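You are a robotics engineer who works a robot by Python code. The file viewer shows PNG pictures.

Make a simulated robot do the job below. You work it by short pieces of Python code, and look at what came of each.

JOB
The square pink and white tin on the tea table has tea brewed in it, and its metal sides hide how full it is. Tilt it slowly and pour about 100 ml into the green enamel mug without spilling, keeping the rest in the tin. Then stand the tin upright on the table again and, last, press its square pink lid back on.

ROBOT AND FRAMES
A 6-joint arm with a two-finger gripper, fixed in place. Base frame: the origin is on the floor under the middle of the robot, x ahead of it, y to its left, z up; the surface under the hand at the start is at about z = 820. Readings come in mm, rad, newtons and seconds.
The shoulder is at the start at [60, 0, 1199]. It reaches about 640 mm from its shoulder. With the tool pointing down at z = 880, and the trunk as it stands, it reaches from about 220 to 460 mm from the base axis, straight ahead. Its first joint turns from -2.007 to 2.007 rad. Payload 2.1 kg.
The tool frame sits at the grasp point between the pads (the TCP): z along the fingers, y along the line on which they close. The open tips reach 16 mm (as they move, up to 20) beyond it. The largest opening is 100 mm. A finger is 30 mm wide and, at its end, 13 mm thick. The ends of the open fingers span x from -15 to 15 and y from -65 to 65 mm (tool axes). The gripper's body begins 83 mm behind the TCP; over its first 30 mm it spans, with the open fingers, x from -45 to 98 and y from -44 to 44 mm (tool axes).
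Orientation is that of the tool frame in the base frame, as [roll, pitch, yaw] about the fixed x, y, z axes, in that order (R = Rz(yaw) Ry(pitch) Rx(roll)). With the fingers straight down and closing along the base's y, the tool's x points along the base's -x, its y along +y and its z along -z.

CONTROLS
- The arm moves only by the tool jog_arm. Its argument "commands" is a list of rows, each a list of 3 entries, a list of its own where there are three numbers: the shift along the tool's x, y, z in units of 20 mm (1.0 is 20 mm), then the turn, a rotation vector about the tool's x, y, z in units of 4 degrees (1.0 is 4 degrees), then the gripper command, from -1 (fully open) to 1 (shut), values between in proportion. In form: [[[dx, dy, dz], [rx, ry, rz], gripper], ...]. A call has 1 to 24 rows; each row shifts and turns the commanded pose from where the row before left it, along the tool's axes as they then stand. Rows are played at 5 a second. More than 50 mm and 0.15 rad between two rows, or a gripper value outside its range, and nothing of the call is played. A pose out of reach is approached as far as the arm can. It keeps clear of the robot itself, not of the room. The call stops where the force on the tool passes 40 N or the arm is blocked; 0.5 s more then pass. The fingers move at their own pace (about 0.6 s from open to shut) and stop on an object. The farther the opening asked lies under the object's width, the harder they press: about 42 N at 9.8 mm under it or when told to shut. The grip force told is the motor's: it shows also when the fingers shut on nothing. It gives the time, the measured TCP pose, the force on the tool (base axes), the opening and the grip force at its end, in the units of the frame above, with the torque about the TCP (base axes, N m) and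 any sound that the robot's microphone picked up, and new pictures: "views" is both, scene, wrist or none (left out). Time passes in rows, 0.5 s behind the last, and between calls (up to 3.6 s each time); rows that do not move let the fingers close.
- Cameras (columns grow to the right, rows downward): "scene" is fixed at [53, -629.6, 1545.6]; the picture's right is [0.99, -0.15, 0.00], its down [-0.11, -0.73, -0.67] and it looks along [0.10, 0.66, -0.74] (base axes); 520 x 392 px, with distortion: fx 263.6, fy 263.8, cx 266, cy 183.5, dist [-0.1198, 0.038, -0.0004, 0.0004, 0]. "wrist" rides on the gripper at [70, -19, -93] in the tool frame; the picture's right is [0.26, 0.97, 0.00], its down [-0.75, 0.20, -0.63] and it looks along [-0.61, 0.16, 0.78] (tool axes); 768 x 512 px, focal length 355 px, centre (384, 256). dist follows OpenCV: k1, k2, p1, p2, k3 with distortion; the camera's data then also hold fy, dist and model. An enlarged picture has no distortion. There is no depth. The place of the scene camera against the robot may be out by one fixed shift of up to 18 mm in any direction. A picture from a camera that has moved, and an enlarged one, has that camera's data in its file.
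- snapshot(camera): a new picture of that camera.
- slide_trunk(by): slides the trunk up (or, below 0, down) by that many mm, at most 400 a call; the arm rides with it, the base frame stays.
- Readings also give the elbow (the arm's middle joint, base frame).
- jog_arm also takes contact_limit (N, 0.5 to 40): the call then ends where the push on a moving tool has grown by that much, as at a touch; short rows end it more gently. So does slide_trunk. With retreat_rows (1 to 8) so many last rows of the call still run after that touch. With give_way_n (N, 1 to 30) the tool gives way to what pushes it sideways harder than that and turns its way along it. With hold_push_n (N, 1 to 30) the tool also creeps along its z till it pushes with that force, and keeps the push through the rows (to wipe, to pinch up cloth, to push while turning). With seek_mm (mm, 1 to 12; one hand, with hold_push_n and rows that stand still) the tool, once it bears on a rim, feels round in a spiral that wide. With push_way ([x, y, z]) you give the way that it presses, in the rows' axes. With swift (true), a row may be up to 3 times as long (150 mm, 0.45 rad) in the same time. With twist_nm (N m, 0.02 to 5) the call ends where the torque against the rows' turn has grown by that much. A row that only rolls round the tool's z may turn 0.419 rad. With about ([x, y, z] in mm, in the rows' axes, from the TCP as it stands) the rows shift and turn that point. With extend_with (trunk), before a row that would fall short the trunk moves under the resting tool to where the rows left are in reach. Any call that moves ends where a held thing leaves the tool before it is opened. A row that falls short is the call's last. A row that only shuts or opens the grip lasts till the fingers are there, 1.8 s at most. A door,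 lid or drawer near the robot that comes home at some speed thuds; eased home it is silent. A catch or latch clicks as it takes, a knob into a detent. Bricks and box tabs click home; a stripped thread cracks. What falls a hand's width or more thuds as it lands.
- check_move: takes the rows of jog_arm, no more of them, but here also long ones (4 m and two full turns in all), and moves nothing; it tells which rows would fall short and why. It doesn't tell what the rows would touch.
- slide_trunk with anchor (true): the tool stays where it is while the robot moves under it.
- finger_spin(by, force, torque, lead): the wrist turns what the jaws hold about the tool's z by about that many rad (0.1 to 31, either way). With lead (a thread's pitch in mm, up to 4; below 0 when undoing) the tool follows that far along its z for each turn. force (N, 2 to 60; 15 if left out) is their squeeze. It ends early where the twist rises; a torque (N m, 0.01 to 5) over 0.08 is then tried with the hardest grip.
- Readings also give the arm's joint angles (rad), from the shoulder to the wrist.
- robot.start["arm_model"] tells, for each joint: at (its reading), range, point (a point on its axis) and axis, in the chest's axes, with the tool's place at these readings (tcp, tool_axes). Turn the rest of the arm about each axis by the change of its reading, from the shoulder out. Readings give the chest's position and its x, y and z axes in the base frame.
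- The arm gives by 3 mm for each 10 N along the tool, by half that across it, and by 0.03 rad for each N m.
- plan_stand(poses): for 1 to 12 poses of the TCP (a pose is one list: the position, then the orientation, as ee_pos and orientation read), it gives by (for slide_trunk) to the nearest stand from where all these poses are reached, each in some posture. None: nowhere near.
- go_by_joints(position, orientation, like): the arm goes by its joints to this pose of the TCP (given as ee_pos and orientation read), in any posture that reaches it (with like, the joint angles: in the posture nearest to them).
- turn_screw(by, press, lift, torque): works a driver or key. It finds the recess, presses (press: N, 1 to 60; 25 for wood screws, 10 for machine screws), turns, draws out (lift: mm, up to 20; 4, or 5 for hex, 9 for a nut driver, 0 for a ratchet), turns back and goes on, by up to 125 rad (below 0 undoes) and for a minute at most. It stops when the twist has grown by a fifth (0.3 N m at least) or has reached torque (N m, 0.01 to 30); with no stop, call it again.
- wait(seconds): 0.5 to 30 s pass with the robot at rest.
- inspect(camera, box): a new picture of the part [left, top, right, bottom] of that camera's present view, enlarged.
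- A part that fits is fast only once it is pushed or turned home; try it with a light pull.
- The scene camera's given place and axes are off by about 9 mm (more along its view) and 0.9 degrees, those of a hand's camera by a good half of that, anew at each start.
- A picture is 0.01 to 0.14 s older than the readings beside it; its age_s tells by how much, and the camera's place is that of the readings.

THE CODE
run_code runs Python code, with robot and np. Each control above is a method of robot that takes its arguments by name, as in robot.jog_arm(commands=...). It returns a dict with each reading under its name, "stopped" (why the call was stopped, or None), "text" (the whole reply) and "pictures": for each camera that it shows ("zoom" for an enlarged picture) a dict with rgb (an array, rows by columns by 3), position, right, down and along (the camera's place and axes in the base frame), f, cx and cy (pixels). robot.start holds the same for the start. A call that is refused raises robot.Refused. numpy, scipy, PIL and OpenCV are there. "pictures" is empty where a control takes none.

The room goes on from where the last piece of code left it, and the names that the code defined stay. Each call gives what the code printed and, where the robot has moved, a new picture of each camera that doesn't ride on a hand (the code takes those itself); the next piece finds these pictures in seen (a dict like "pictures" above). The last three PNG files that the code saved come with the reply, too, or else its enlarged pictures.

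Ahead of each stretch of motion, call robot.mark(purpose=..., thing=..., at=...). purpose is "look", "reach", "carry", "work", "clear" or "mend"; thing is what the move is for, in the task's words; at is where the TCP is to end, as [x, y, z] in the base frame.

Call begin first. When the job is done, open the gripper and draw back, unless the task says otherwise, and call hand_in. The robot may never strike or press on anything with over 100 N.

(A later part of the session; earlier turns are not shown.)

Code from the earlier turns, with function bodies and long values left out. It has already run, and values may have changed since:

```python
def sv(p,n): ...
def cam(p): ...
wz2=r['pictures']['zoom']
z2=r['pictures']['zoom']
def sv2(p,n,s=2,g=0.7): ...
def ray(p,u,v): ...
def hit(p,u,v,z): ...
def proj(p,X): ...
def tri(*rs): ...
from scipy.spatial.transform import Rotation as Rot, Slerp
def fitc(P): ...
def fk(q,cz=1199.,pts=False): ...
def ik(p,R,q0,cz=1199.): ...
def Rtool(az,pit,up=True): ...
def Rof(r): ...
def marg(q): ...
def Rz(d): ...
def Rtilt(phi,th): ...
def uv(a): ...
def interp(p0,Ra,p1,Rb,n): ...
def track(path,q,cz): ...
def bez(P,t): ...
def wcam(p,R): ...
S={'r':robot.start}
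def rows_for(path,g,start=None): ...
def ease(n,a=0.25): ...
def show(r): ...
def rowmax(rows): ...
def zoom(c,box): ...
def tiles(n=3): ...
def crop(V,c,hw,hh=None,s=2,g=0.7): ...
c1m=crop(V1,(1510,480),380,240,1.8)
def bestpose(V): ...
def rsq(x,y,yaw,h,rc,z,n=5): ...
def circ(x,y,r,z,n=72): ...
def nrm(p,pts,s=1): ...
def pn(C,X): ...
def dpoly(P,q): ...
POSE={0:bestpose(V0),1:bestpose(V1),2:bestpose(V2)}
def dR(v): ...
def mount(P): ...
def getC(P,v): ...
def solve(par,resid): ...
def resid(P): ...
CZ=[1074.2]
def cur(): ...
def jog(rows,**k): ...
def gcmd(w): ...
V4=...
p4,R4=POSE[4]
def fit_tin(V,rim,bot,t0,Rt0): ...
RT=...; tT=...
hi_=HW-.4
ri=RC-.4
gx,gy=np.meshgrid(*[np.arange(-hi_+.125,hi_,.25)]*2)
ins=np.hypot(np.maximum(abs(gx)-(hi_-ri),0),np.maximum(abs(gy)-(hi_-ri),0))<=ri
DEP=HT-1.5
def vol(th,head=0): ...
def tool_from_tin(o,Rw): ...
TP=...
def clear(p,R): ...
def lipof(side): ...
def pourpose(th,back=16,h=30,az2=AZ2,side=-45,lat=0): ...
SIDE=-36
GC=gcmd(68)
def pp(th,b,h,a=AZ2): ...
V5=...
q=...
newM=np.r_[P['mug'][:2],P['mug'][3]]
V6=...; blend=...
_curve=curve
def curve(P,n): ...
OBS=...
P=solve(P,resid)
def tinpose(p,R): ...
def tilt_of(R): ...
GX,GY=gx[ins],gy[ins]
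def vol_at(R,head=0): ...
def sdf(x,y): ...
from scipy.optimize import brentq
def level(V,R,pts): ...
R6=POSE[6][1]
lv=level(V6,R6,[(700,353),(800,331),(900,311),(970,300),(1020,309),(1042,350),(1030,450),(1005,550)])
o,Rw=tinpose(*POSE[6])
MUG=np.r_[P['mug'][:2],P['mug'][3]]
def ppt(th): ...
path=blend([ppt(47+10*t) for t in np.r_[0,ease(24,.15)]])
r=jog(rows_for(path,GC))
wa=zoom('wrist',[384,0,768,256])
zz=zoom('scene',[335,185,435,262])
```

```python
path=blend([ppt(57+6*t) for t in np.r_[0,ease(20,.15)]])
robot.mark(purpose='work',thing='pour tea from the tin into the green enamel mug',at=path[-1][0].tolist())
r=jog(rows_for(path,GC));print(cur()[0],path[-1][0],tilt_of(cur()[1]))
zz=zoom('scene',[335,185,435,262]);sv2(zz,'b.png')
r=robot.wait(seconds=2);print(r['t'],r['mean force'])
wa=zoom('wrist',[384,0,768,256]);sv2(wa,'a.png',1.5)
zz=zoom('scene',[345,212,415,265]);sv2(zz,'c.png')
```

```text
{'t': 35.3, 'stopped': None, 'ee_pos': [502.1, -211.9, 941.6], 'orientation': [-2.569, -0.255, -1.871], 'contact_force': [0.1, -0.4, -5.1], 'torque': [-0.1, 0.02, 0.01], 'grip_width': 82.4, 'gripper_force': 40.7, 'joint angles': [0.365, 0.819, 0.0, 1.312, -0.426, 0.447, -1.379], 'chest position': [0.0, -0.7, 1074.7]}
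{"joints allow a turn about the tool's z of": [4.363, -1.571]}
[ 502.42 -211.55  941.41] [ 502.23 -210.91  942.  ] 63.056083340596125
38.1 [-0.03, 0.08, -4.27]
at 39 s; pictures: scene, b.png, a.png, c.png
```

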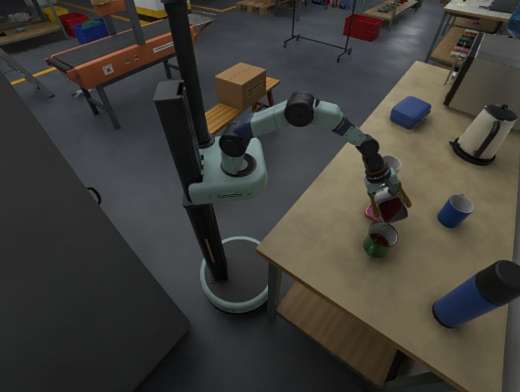

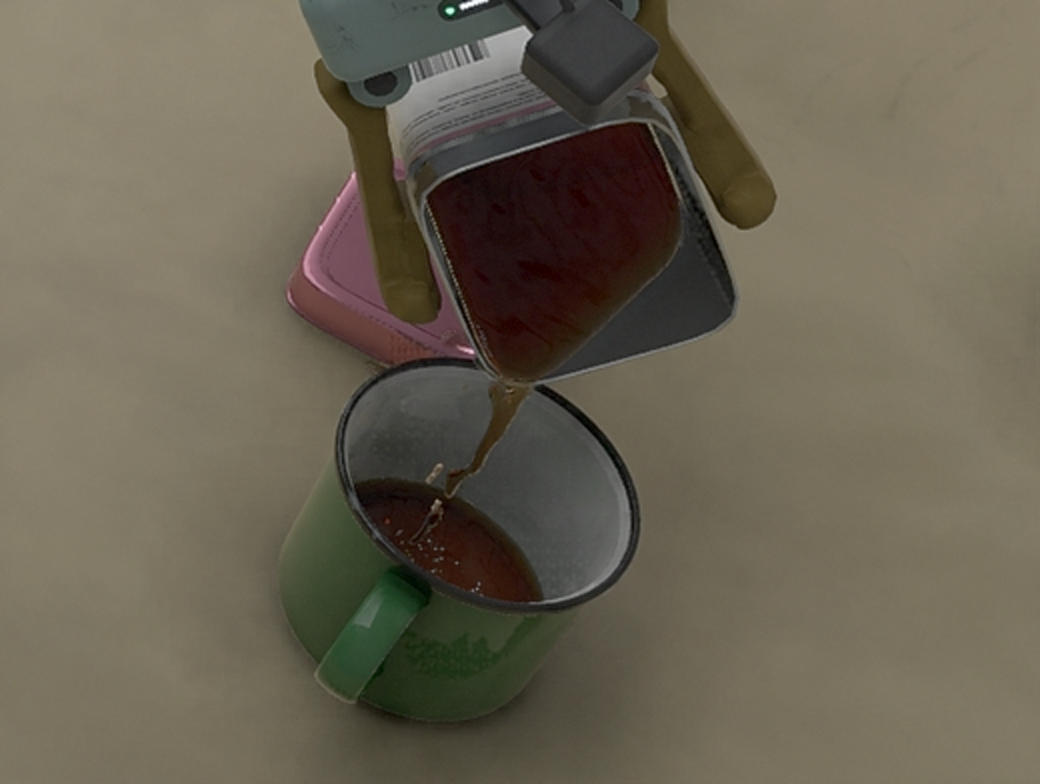

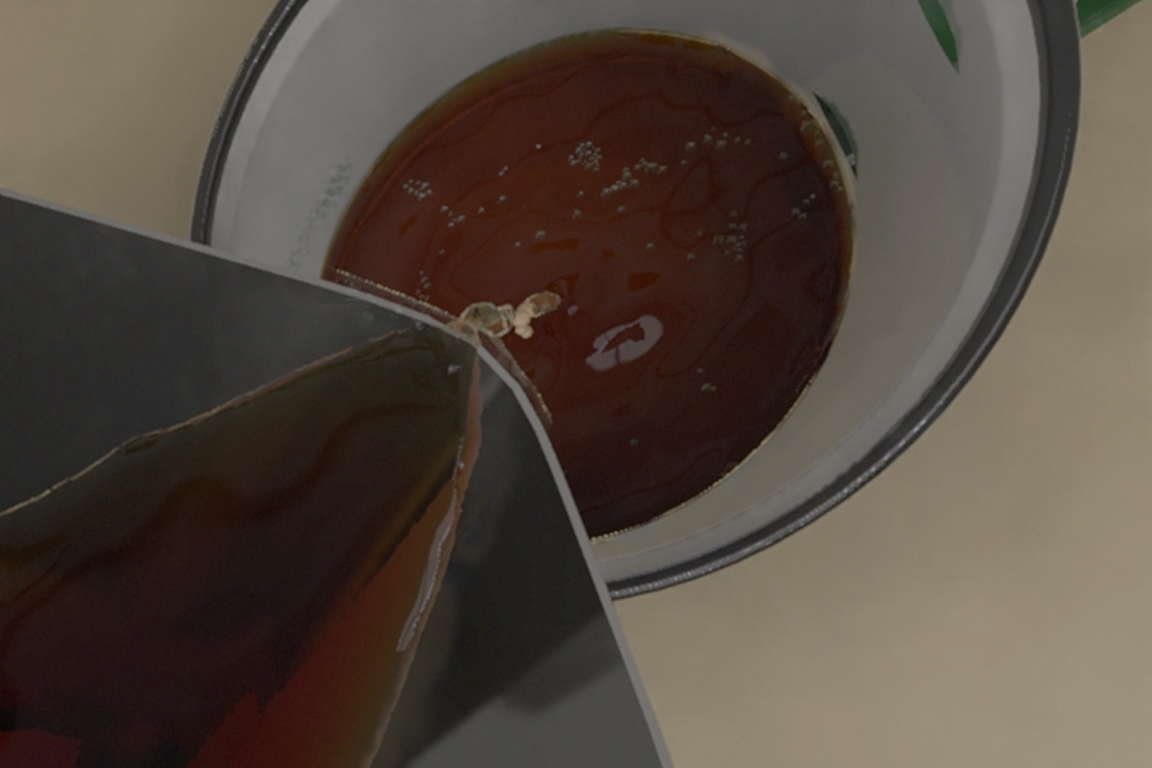

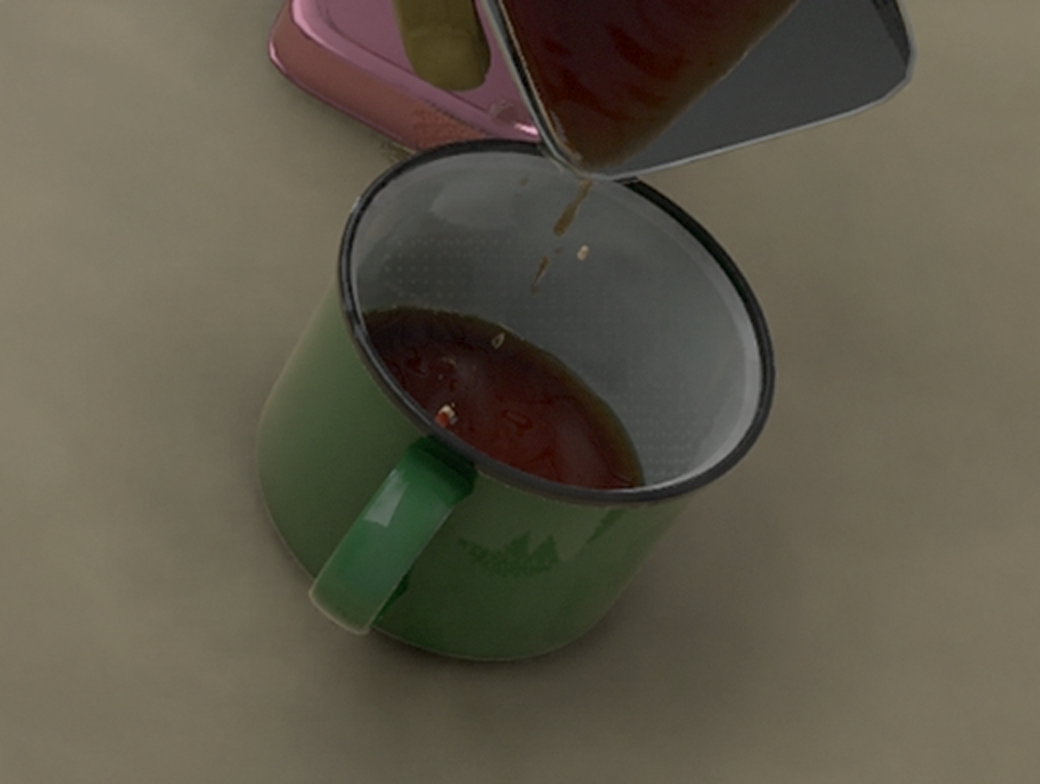

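```python
def cylz(C,q,rad):
    out=[]
    for a in q:
        d=C[1]@np.r_[a,1];o=C[0]-np.r_[P['mug'][:2],0]
        t=np.roots([d[:2]@d[:2],2*o[:2]@d[:2],o[:2]@o[:2]-rad**2]).max();out.append(o[2]+t*d[2])
    return np.real(np.array(out))
Cs=getC(P,'s')
for rad in (38,39,40):
    print(rad,cylz(Cs,nrm(z2,[(380,343),(440,342),(510,372),(570,425),(605,480)],.5),rad),cylz(Cs,nrm(z2,[(370,313),(440,311),(500,327),(560,362),(615,415),(641,470)],.5),rad))
p,R=cur();m=mount(P);Cw=(p+R@m[0],R@m[1])
ql=nrm(wa,[(323,270),(370,172),(450,92),(530,48),(620,29),(720,46),(810,105),(855,210),(838,335),(770,438),(680,508),(600,541)],1/1.5)
qr=nrm(wa,[(202,235),(225,125),(288,5),(1055,10),(1056,130),(1020,260),(940,395),(830,495),(720,560),(620,588)],1/1.5)
def onz(C,q,z):
    d=np.c_[q,np.ones(len(q))]@C[1].T;return C[0]+d*((z-C[0][2])/d[:,2:])
print(fitc(onz(Cw,qr,P['mug'][3])))
for z in (832,836,840,844): print(z,fitc(onz(Cw,ql,z)))
# outer wall radius from the silhouette
for nm,C,q in (('s',Cs,nrm(z2,[(268,405),(300,345),(330,290),(625,595),(660,545)],.5)),(1,getC(P,1),nrm(c1m,[(693,475),(730,335),(763,215),(1060,590),(1095,495),(1135,395)])),(0,getC(P,0),nrm(wz2,[(400,414),(480,380),(200,37)]))):
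    d=np.c_[q,np.ones(len(q))]@C[1].T;o=C[0][:2]-P['mug'][:2]
    print(nm,(o[0]*d[:,1]-o[1]*d[:,0])/np.hypot(d[:,0],d[:,1]))
zz=zoom('scene',[345,212,415,265]);sv2(zz,'c.png')
```

```text
38 [823.96 825.98 824.78 823.32 822.96] [839.61 838.31 838.28 838.11 839.39 839.83]
39 [822.17 824.57 823.51 821.94 821.22] [837.42 836.85 837.   836.84 837.91 837.79]
40 [820.42 823.17 822.23 820.57 819.52] [835.32 835.41 835.72 835.58 836.45 835.81]
(array([ 463.35, -277.45]), np.float64(43.0), np.float64(0.16))
832 (array([ 463.16, -278.17]), np.float64(40.3), np.float64(0.17))
836 (array([ 463.07, -277.6 ]), np.float64(39.6), np.float64(0.16))
840 (array([ 462.97, -277.04]), np.float64(38.9), np.float64(0.16))
844 (array([ 462.87, -276.47]), np.float64(38.1), np.float64(0.16))
s [-40.33 -40.49 -40.51  41.57  41.22]
1 [-40.07 -40.41 -40.43  41.78  40.7   40.22]
0 [-40.31 -40.83  40.67]
at 43 s; pictures: c.png
```

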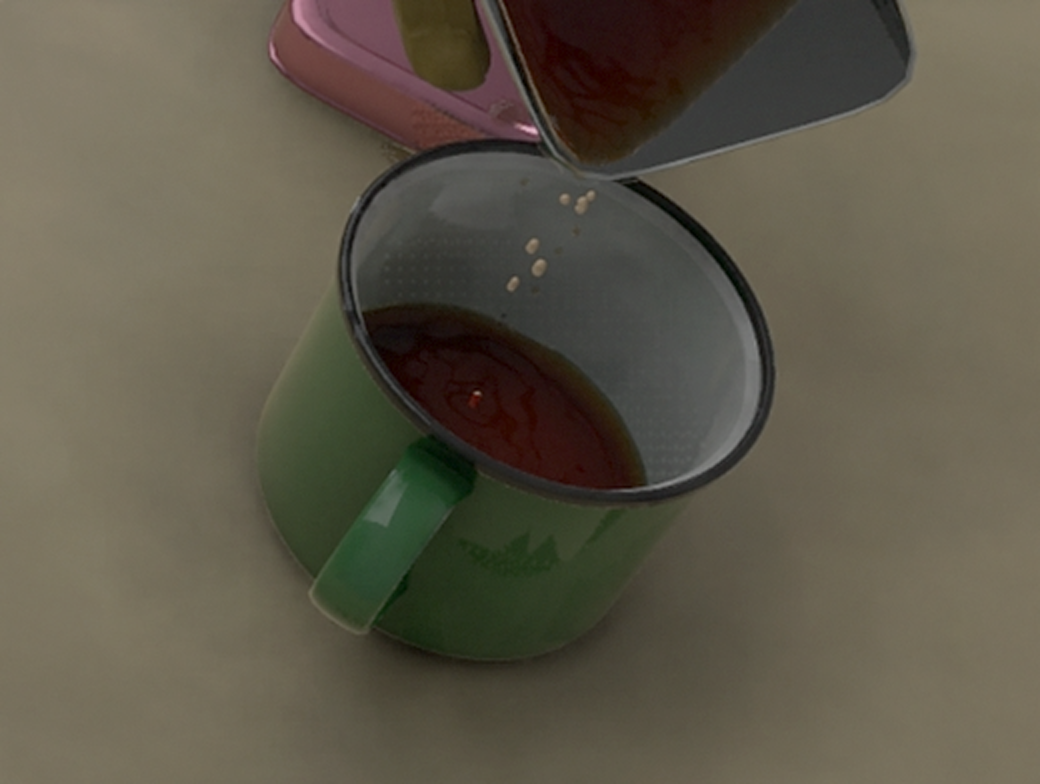

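```python
from scipy.ndimage import map_coordinates
def mug_level(zs,wz,rad=39.2):
    out=[]
    p,R=cur();m=mount(P);Cw=(p+R@m[0],R@m[1])
    for C,im,angs in ((getC(P,'s'),zs,np.arange(0,86,8)),(Cw,wz,np.arange(-170,-49,12))):
        if im is None: continue
        g=im['rgb'][...,2].astype(float);res=[]
        for a in angs:
            z=np.arange(828,858,.1);X=np.c_[np.tile(P['mug'][:2]+uv(a)[:2]*rad,(len(z),1)),z]
            u=pn(C,X)*im['f']+[im['cx'],im['cy']]-.5
            v=map_coordinates(g,u.T[::-1],order=1,mode='nearest');th=(v[:20].mean()+v[-40:].mean())/2
            res.append(z[np.argmax(v>th)])
        out.append(np.array(res))
    return out
r=robot.wait(seconds=3);print(r['t'],r['mean force'])
wa=zoom('wrist',[384,0,768,256]);sv2(wa,'a.png',1.5)
zz=zoom('scene',[345,212,415,265]);sv2(zz,'c.png')
for l in mug_level(zz,wa): print(l,np.median(l),(np.median(l)-822.7)*np.pi*39**2/1000)
```

```text
49.6 [-0.11, 0.11, -3.86]
[840.2 840.3 840.3 840.3 840.4 839.1 839.2 840.1 840.9 840.9 841. ] 840.3000000000028 84.09917869955046
[841.3 840.3 839.5 840.5 839.4 840.9 840.2 840.1 840.6 841.  840.9] 840.5000000000028 85.0548511847727
at 51 s; pictures: scene, a.png, c.png
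```

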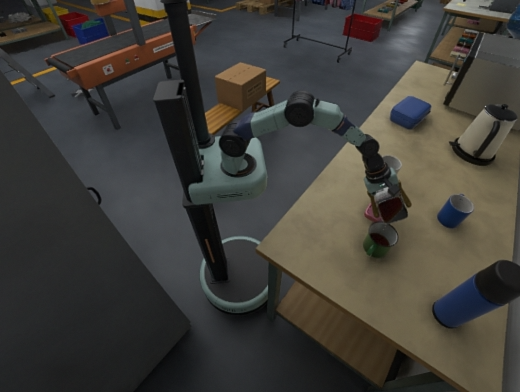

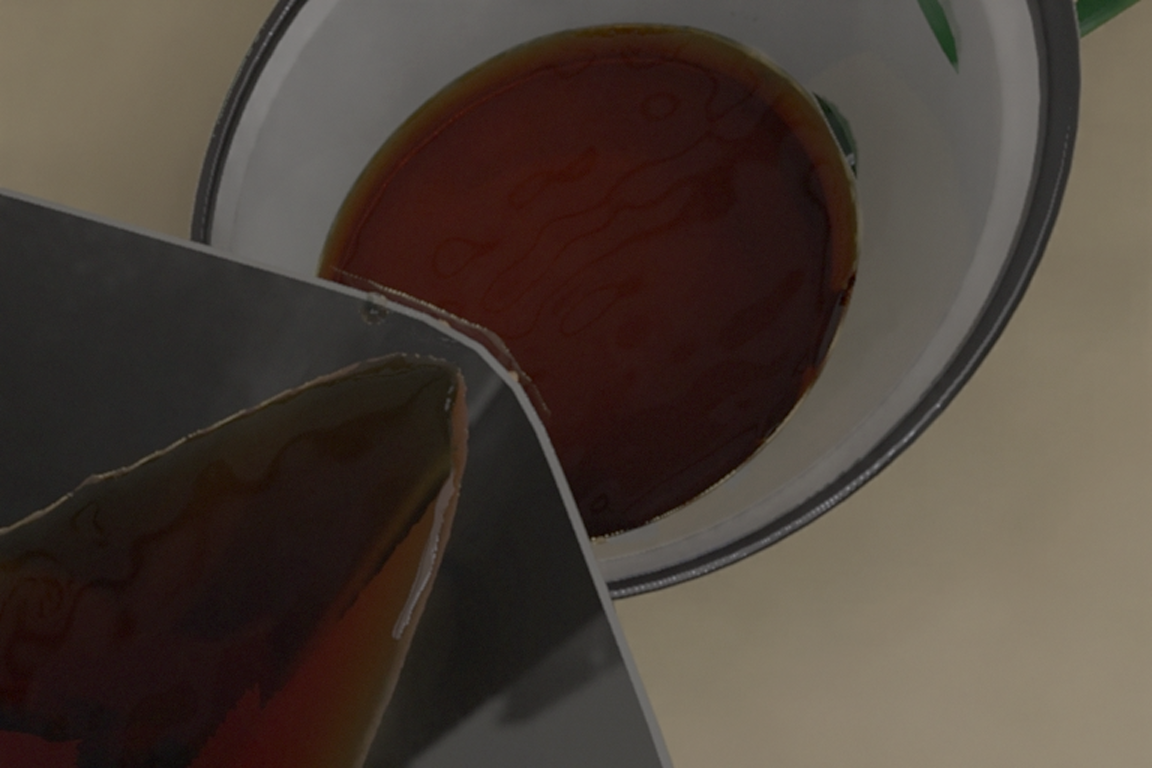

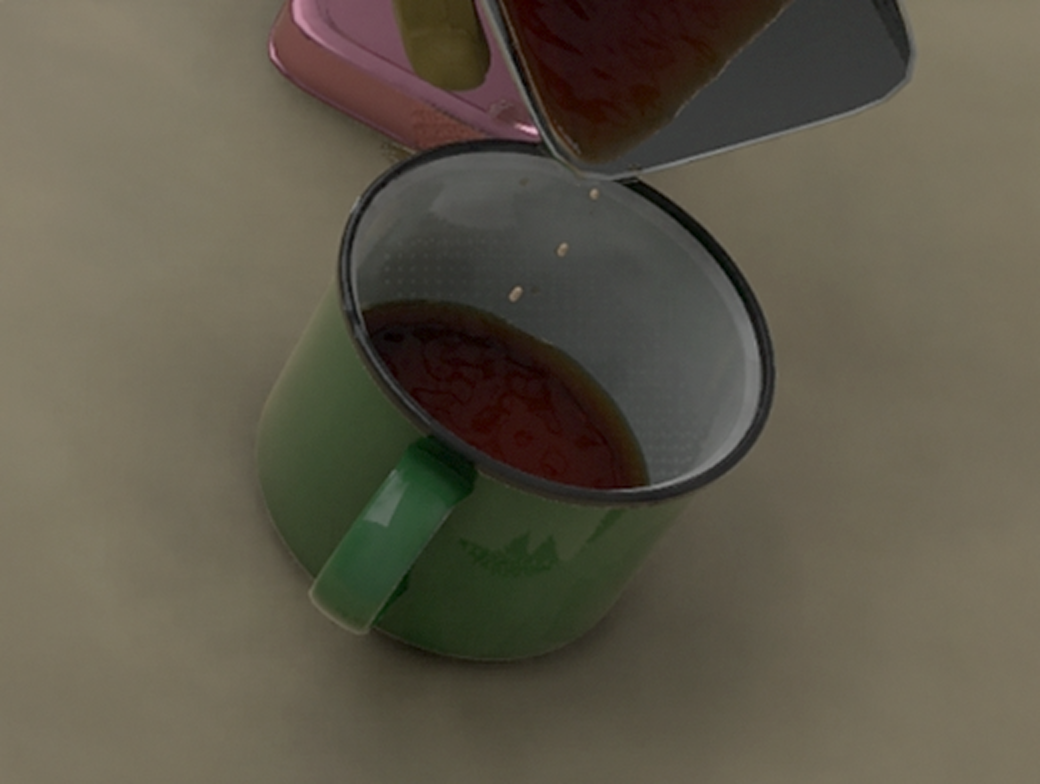

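```python
def level2(im,R,pts,s,C=None):
    m=mount(P) if C is None else C;o=RT.T@(m[0]-tT);n=(R@RT)[2];z0=(GX*n[0]+GY*n[1]).min();out=[]
    for q in nrm(im,pts,s):
        d=RT.T@m[1]@np.r_[q,1];t0=-o[2]/d[2]
        t=brentq(lambda t:sdf(*(o+t*d)[:2]),t0,t0+400);out.append(n@(o+t*d)-z0)
    return np.array(out)
p,R=cur()
lv=level2(wa,R,[(5,528),(100,477),(200,432),(300,388),(400,353),(462,375),(464,470),(432,600),(385,745)],1/1.5)
print(tilt_of(R),lv,vol_at(R,np.median(lv)),vol_at(R))
print('V6 left wall',level2(V6,R6,[(588,505),(598,455),(615,415),(640,383)],2))
print('V5',level2(V5,POSE[5][1],[(600,430),(625,392),(680,374),(800,372),(930,375),(975,392),(993,440),(985,570)],2),[(h,vol_at(POSE[5][1],h)) for h in (-32,-30,-28)])
print('V4',level2(V4,R4,[(660,402),(770,421),(880,447),(920,468),(945,520),(952,590)],2),vol_at(R4,-57))
wb=zoom('wrist',[240,40,630,300]);sv2(wb,'a.png',1.5,.6)
wa=zoom('wrist',[384,0,768,256])
zz=zoom('scene',[345,212,415,265])
for l in mug_level(zz,wa): print(l,np.median(l),(np.median(l)-822.7)*np.pi*39**2/1000)
```

```text
63.056083340596125 [ 0.25  0.57  0.17 -0.27 -0.95 -1.08 -1.56  0.98  2.83] 154.8885943668707 153.56954382379016
V6 left wall [-16.63 -13.61 -11.46 -10.26]
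V5 [-32.01 -29.96 -29.78 -29.22 -29.82 -29.93 -30.27 -29.12] [(-32, np.float64(258.4160537620499)), (-30, np.float64(269.5471081320198)), (-28, np.float64(280.67816250198973))]
V4 [-57.71 -56.29 -56.75 -57.61 -57.42 -57.46] 272.77046520321665
[840.1 840.3 840.3 840.3 840.6 833.6 828.  840.  840.9 840.8 840.9] 840.3000000000028 84.09917869955046
[841.2 840.4 839.5 840.6 840.9 840.8 840.3 840.1 840.7 841.  840.8] 840.7000000000029 86.01052366999494
at 52 s; pictures: a.png
```

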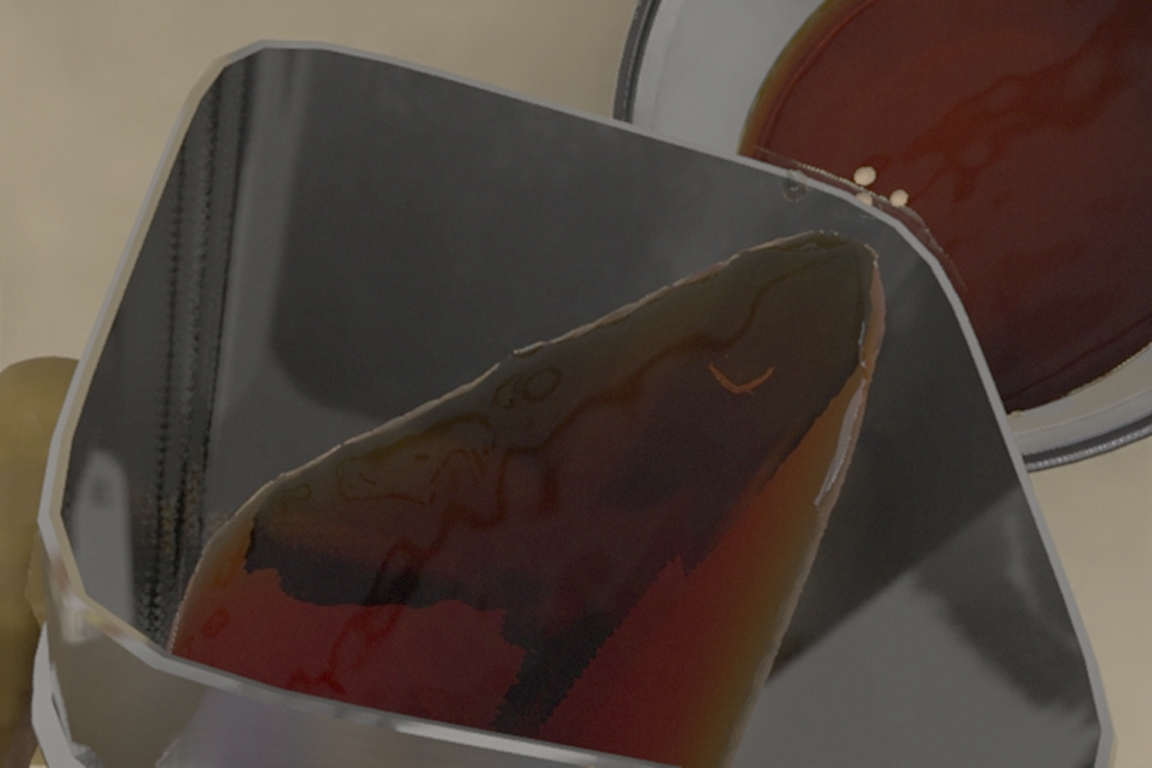

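```python
ths=np.r_[63,63+2*ease(5,.3),[65]*6,65-18*ease(13,.35)]
path=blend([ppt(t) for t in ths]);print(min(min(clear(*x)) for x in path))
robot.mark(purpose='work',thing='pour tea from the tin into the green enamel mug',at=path[-1][0].tolist())
r=jog(rows_for(path,GC));print(cur()[0],path[-1][0],tilt_of(cur()[1]))
r=robot.wait(seconds=2);print(r['t'],r['mean force'])
wa=zoom('wrist',[384,0,768,256]);sv2(wa,'a.png',1.5)
zz=zoom('scene',[345,212,415,265]);sv2(zz,'c.png')
for l in mug_level(zz,wa): print(l,np.median(l),(np.median(l)-822.7)*np.pi*39**2/1000)
```

```text
7
{'t': 57.4, 'stopped': None, 'ee_pos': [506.0, -202.0, 933.0], 'orientation': [-2.607, -0.536, -1.858], 'contact_force': [-0.1, -0.7, -4.4], 'torque': [-0.08, 0.0, -0.05], 'grip_width': 82.4, 'gripper_force': 40.4, 'joint angles': [0.211, 0.909, 0.0, 1.265, -0.948, 0.625, -0.946], 'chest position': [-0.1, -0.6, 1074.7]}
{"joints allow a turn about the tool's z of": [3.84, -1.92]}
[ 505.75 -202.36  932.63] [ 505.84 -203.51  933.06] 47.04428333100489
59.6 [-0.13, -0.07, -3.98]
[842.3 842.2 842.2 842.1 842.6 842.5 842.3 842.4 842.3 842.  841.5] 842.3000000000033 93.6559035517728
[840.4 840.8 843.3 842.1 841.4 841.5 841.3 840.2 840.1 840.8 840.1] 840.8000000000029 86.48835991260604
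at 60 s; pictures: scene, a.png, c.png
```

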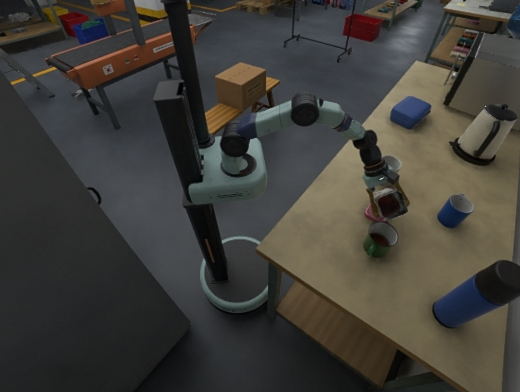

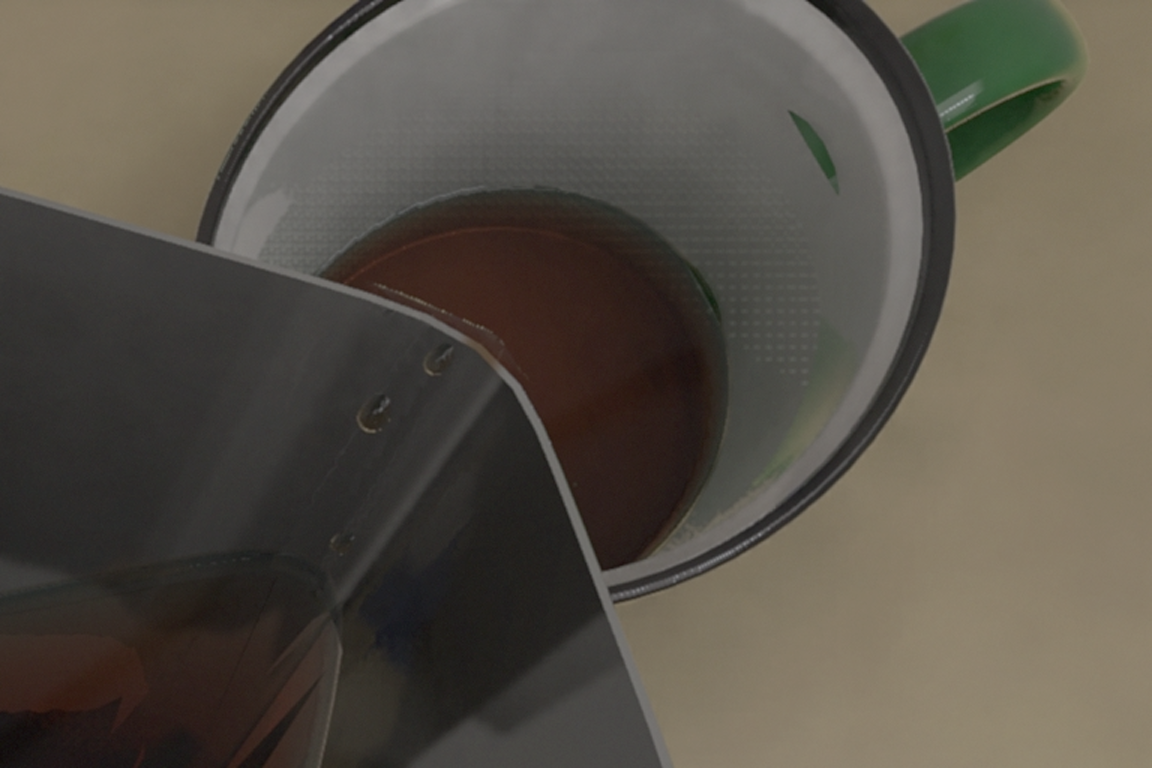

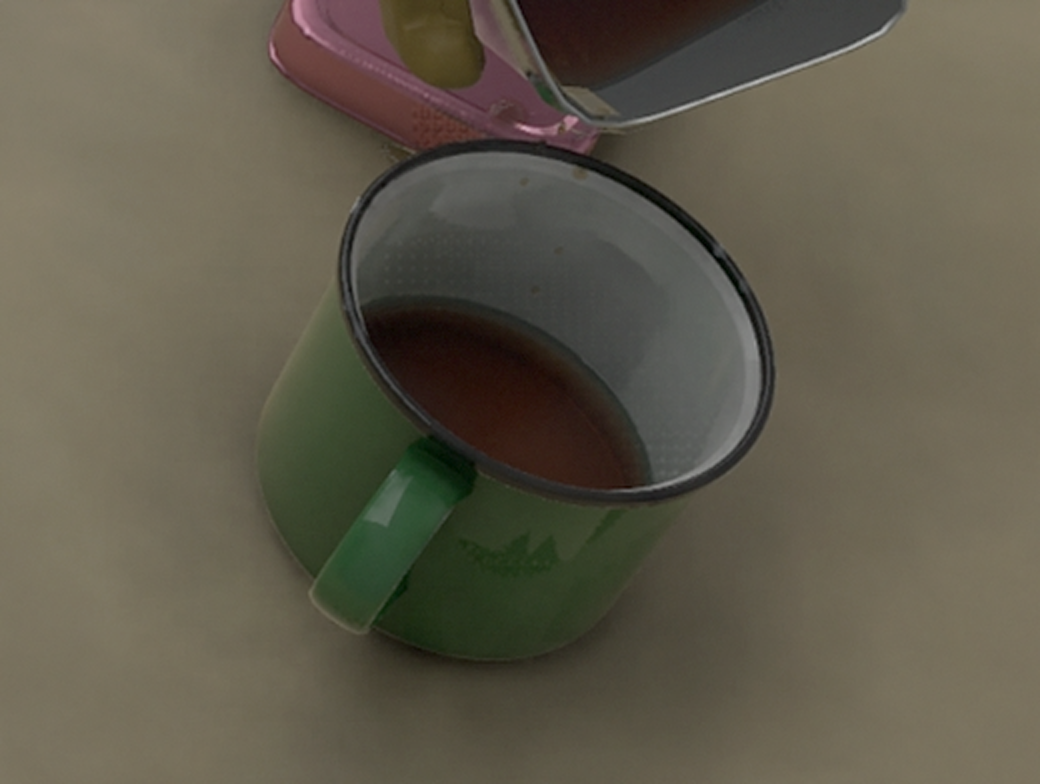

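```python
p,R=cur()
lv=level2(wa,R,[(5,597),(100,577),(200,557),(260,551),(310,563),(335,600),(342,660),(326,760)],1/1.5)
print(lv,vol_at(R,np.median(lv)))
V7=tiles(4);V7['r']=S['r'];sv2(V7,'a.png',0.5,.55)
m=mount(P);Cw=(p+R@m[0],R@m[1])
ql=nrm(wa,[(315,273),(370,226),(440,195),(520,186),(600,200),(680,252),(720,320),(728,400),(700,495),(650,555)],1/1.5)
qr=nrm(wa,[(207,238),(235,150),(290,75),(365,8),(840,8),(910,85),(940,200),(915,330),(840,460),(730,550),(620,593)],1/1.5)
print(fitc(onz(Cw,qr,P['mug'][3])))
for z in (836,840,844,848): print(z,fitc(onz(Cw,ql,z)))
print(cylz(Cs,nrm(z2,[(370,301),(420,294),(480,303),(550,336),(610,388),(645,445)],.5),39))
```

```text
[-20.45 -20.25 -20.2  -20.91 -21.16 -21.58 -20.7  -18.97] 169.79485661909538
(array([ 463.73, -276.85]), np.float64(43.0), np.float64(0.27))
836 (array([ 463.27, -279.32]), np.float64(40.4), np.float64(0.14))
840 (array([ 463.47, -278.01]), np.float64(39.6), np.float64(0.13))
844 (array([ 463.68, -276.7 ]), np.float64(38.9), np.float64(0.13))
848 (array([ 463.88, -275.4 ]), np.float64(38.1), np.float64(0.13))
[843.59 843.34 843.09 842.53 842.62 842.98]
at 60 s; pictures: a.png
```

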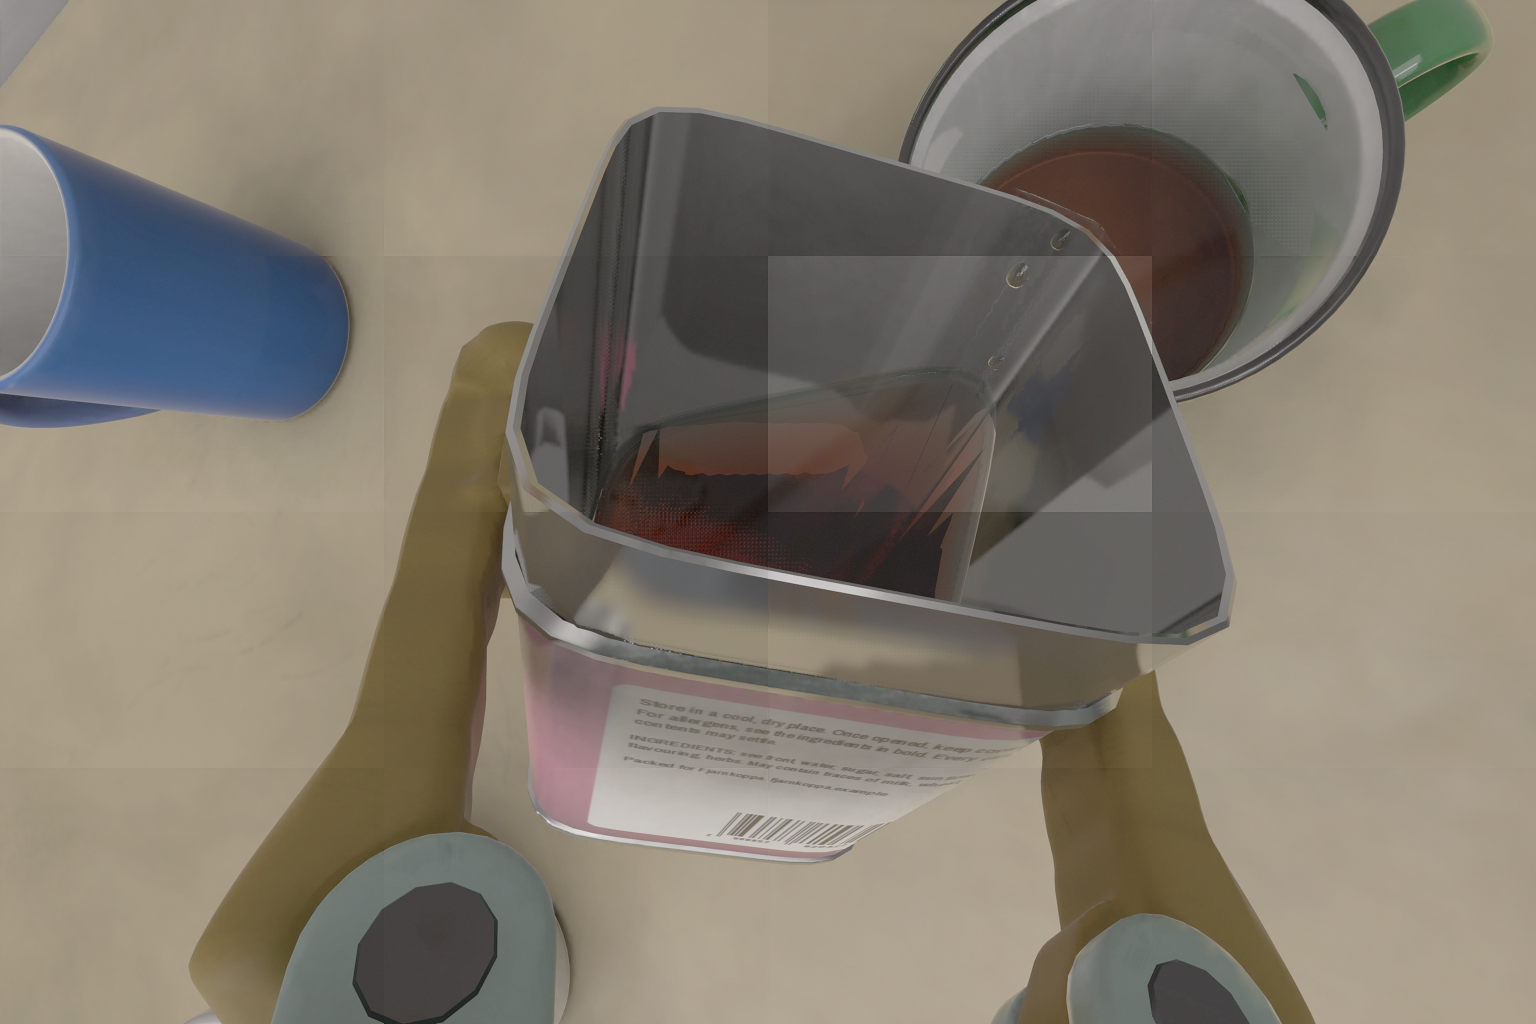

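```python
p,R=cur()
SET=np.array([p4[0]+24,p4[1]-24,p4[2]]);az=P['tin'][2]-90
p1=SET+[0,0,6]
path=[]
for t in np.r_[0,ease(24,.3)]:
    a=-80+(az+80)*t;th=47*max(0,1-t/.7)**1.7
    path.append((bez([p,p+[-5,75,28],p1+[30,-40,70],p1+[0,0,45],p1],t),Rtilt(a+SIDE,th)@Rz(a)@RT.T))
path=blend(path)
qs,e=track(path,S['r']['joint angles'],np.mean(CZ))
for (a,b),q in list(zip(path,qs))[::2]: print(a,clear(a,b),round(((TP@RT.T+tT)@b.T+a)[:,2].min()),round(tilt_of(b)),q)
rows=rows_for(path,GC);print(rowmax(rows),e)
def lidclear(p,R):
    X=(TP@RT.T+tT)@R.T+p;k=np.hypot(*(X[:,:2]-P['lid'][:2]).T)<56
    return X[k,2].min()-838 if k.any() else 99
print('lid clear',min(lidclear(*x) for x in path))
c=robot.check_move(commands=rows);print(c['text'])
if c['text'].startswith('every') and min(min(clear(*x)) for x in path)>=6 and min(lidclear(*x) for x in path)>12:
    robot.mark(purpose='carry',thing='square pink and white tin, upright onto the table',at=SET.tolist())
    r=jog(rows);p,R=cur();print(p,p1,tilt_of(R))
    sv(robot.snapshot(camera='wrist')['pictures']['wrist'],'a.png')
    zz=zoom('scene',[300,140,430,265]);sv2(zz,'c.png')
```

```text
[ 505.66 -201.12  933.09] (12, 9) 856 47 [ 0.2   0.91  0.    1.27 -0.96  0.63 -0.94]
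[ 504.5  -191.28  936.58] (21, 19) 859 43 [ 0.15  0.91  0.    1.28 -1.03  0.69 -0.89]
[ 500.04 -171.99  942.54] (39, 39) 863 36 [ 0.06  0.91  0.    1.31 -1.13  0.81 -0.81]
[ 489.24 -144.29  948.93] (64, 68) 870 26 [-0.07  0.91  0.    1.37 -1.24  0.97 -0.73]
[ 472.24 -113.51  952.54] (92, 101) 876 17 [-0.2   0.93  0.    1.45 -1.32  1.13 -0.65]
[453.6  -86.06 951.77] (117, 130) 879 9 [-0.32  0.96  0.    1.53 -1.35  1.26 -0.59]
[435.76 -62.61 946.69] (139, 154) 877 3 [-0.42  1.    0.    1.59 -1.36  1.35 -0.53]
[420.61 -43.78 937.43] (158, 173) 870 0 [-0.5   1.04  0.    1.64 -1.35  1.39 -0.46]
[409.52 -30.2  924.13] (173, 185) 856 0 [-0.56  1.06  0.    1.69 -1.34  1.39 -0.39]
[403.98 -23.32 910.11] (181, 189) 842 0 [-0.59  1.1   0.    1.71 -1.35  1.38 -0.33]
[402.28 -21.14 899.35] (183, 190) 832 0 [-0.6   1.14  0.    1.71 -1.37  1.36 -0.3 ]
[402.04 -20.82 893.57] (183, 190) 826 0 [-0.6   1.16  0.    1.71 -1.38  1.36 -0.28]
(np.float64(17.890399372869997), np.float64(0.09119965598190838)) 0.0008938894115213277
lid clear 18.456442593992392
every row is in reach
{'t': 64.6, 'stopped': None, 'ee_pos': [403.1, -22.6, 893.1], 'orientation': [-3.131, -1.313, -1.1], 'contact_force': [-0.1, -0.5, -3.7], 'torque': [-0.04, 0.0, -0.03], 'grip_width': 82.4, 'gripper_force': 40.3, 'joint angles': [-0.599, 1.155, 0.0, 1.71, -1.386, 1.356, -0.278], 'chest position': [-0.4, -0.3, 1074.7]}
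{"joints allow a turn about the tool's z of": [3.142, -2.618]}
[402.81 -22.21 893.53] [402.03 -20.81 892.82] 0.0677807662361448
at 65 s; pictures: scene, a.png, c.png
```

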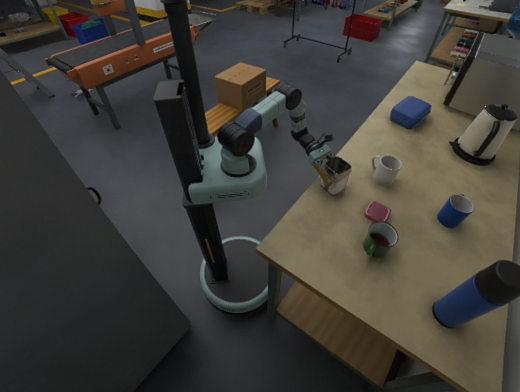

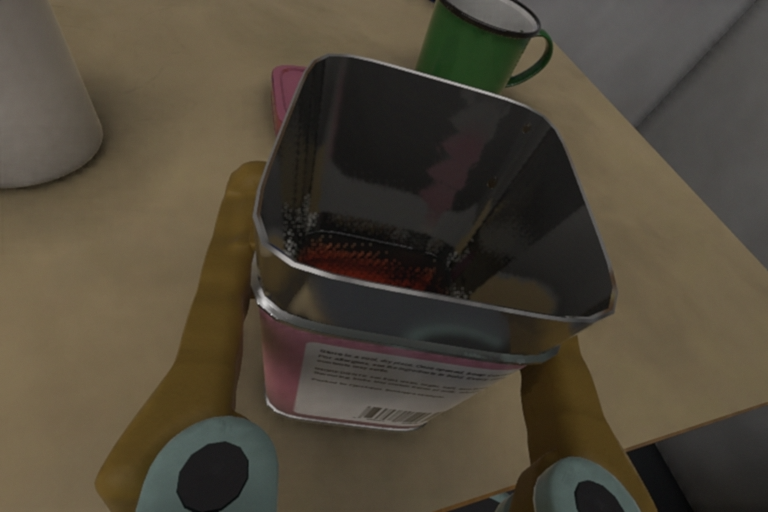

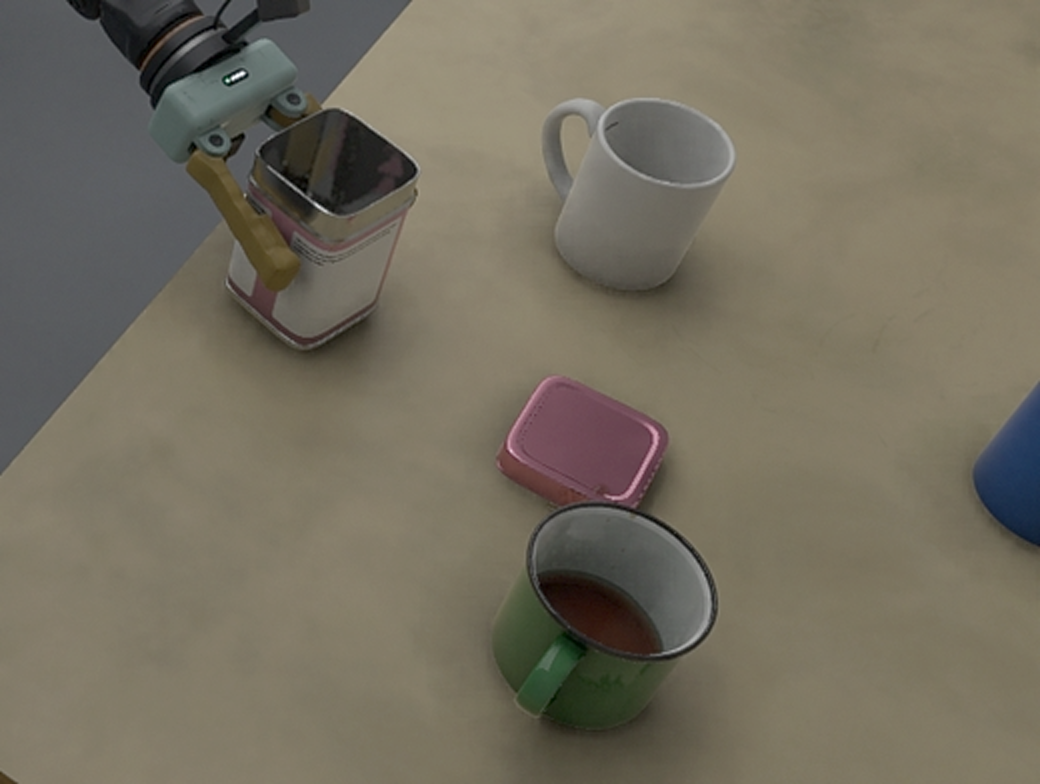

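```python
p,R=cur()
path=[(p-[0,0,d],R) for d in (2,4,5.5,6.5,7.2,7.8)]
robot.mark(purpose='carry',thing='square pink and white tin, upright onto the table',at=path[-1][0].tolist())
r=jog(rows_for(path,GC),contact_limit=4);p,R=cur();print(p,tilt_of(R))
if r['contact_force'][2]>-1.8:
    robot.mark(purpose='clear',thing='square pink and white tin',at=p.tolist())
    r=jog([[[0,0,0],[0,0,0],gcmd(w)] for w in (82,90,100)])
V8=tiles(4);V8['r']=r;sv2(V8,'a.png',0.5)
zz=zoom('scene',[290,130,380,205]);sv2(zz,'c.png')
```

```text
{'t': 66.3, 'stopped': "stopped in row 6: the force on the tool changed by as much as was asked; the commanded pose now lies on the row's line, as far along as the tool got", 'ee_pos': [403.3, -21.5, 887.3], 'orientation': [-3.131, -1.313, -1.1], 'contact_force': [0.4, -0.9, -3.3], 'torque': [-0.01, 0.0, 0.0], 'grip_width': 82.4, 'gripper_force': 40.7, 'joint angles': [-0.6, 1.183, 0.0, 1.691, -1.388, 1.354, -0.271], 'chest position': [-0.3, -0.3, 1074.7]}
{"joints allow a turn about the tool's z of": [3.142, -2.618], 'stopped in row 6': "the force on the tool changed by as much as was asked; the commanded pose now lies on the row's line, as far along as the tool got"}
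[402.88 -21.61 887.09] 0.07822203289005468
at 66 s; pictures: scene, a.png, c.png
```

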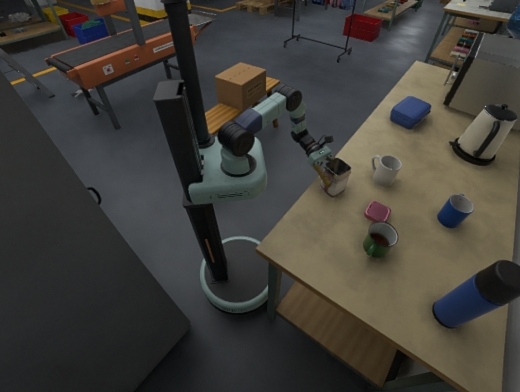

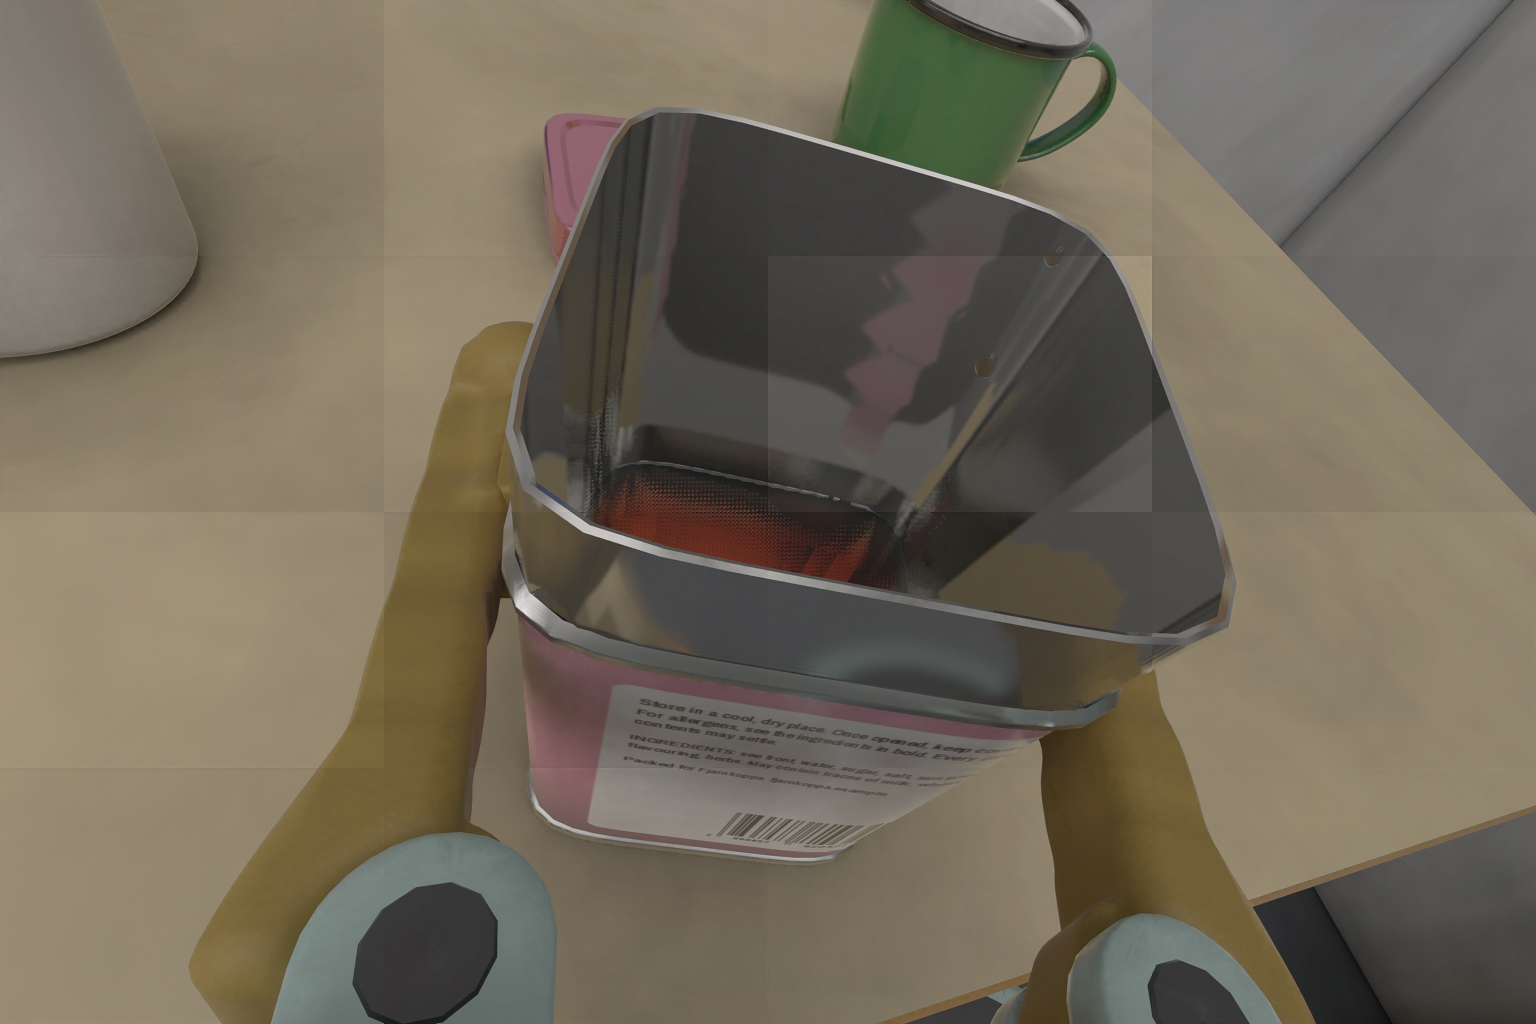

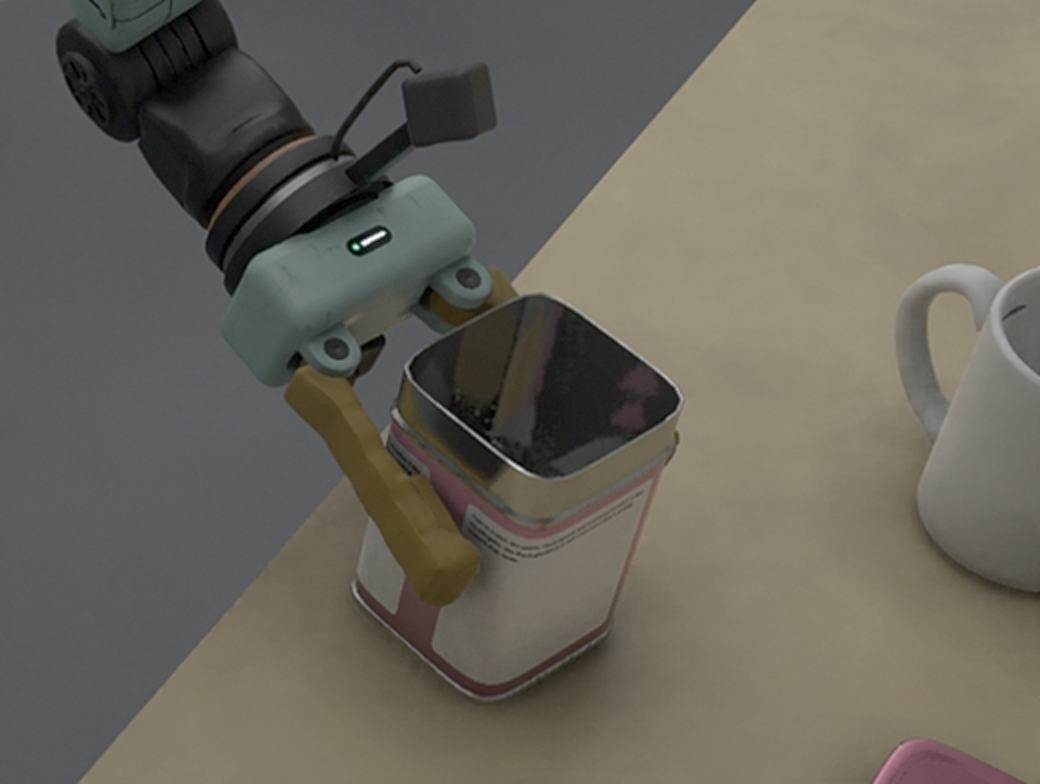

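```python
p,R=cur()
lv=level2(V8,R,[(640,461),(740,478),(830,497),(870,508)],2);print(lv,vol_at(R,np.median(lv)))
robot.mark(purpose='clear',thing='square pink and white tin',at=(p-[0,0,.6]).tolist())
r=jog(rows_for([(p-[0,0,.6],R)]*4,[GC,gcmd(80),gcmd(90),-1]));print(cur()[0])
V9=tiles(4);V9['r']=r;sv2(V9,'a.png',0.5)
zs9=zoom('scene',[290,130,380,205]);sv2(zs9,'c.png')
```

```text
[-77.05 -76.41 -76.5  -76.81] 176.13947576775516
{'t': 68.1, 'stopped': None, 'ee_pos': [403.2, -22.6, 886.9], 'orientation': [3.141, -1.315, -1.093], 'contact_force': [-0.3, 0.0, -0.1], 'torque': [-0.01, 0.0, 0.01], 'grip_width': 100.0, 'gripper_force': 0.0, 'joint angles': [-0.593, 1.189, 0.0, 1.682, -1.391, 1.354, -0.274], 'chest position': [-0.1, 0.8, 1075.4]}
{'mean force': [-0.08, 0.27, 0.0], "joints allow a turn about the tool's z of": [3.142, -2.618]}
[403.7  -23.02 886.38]
at 68 s; pictures: scene, a.png, c.png
```

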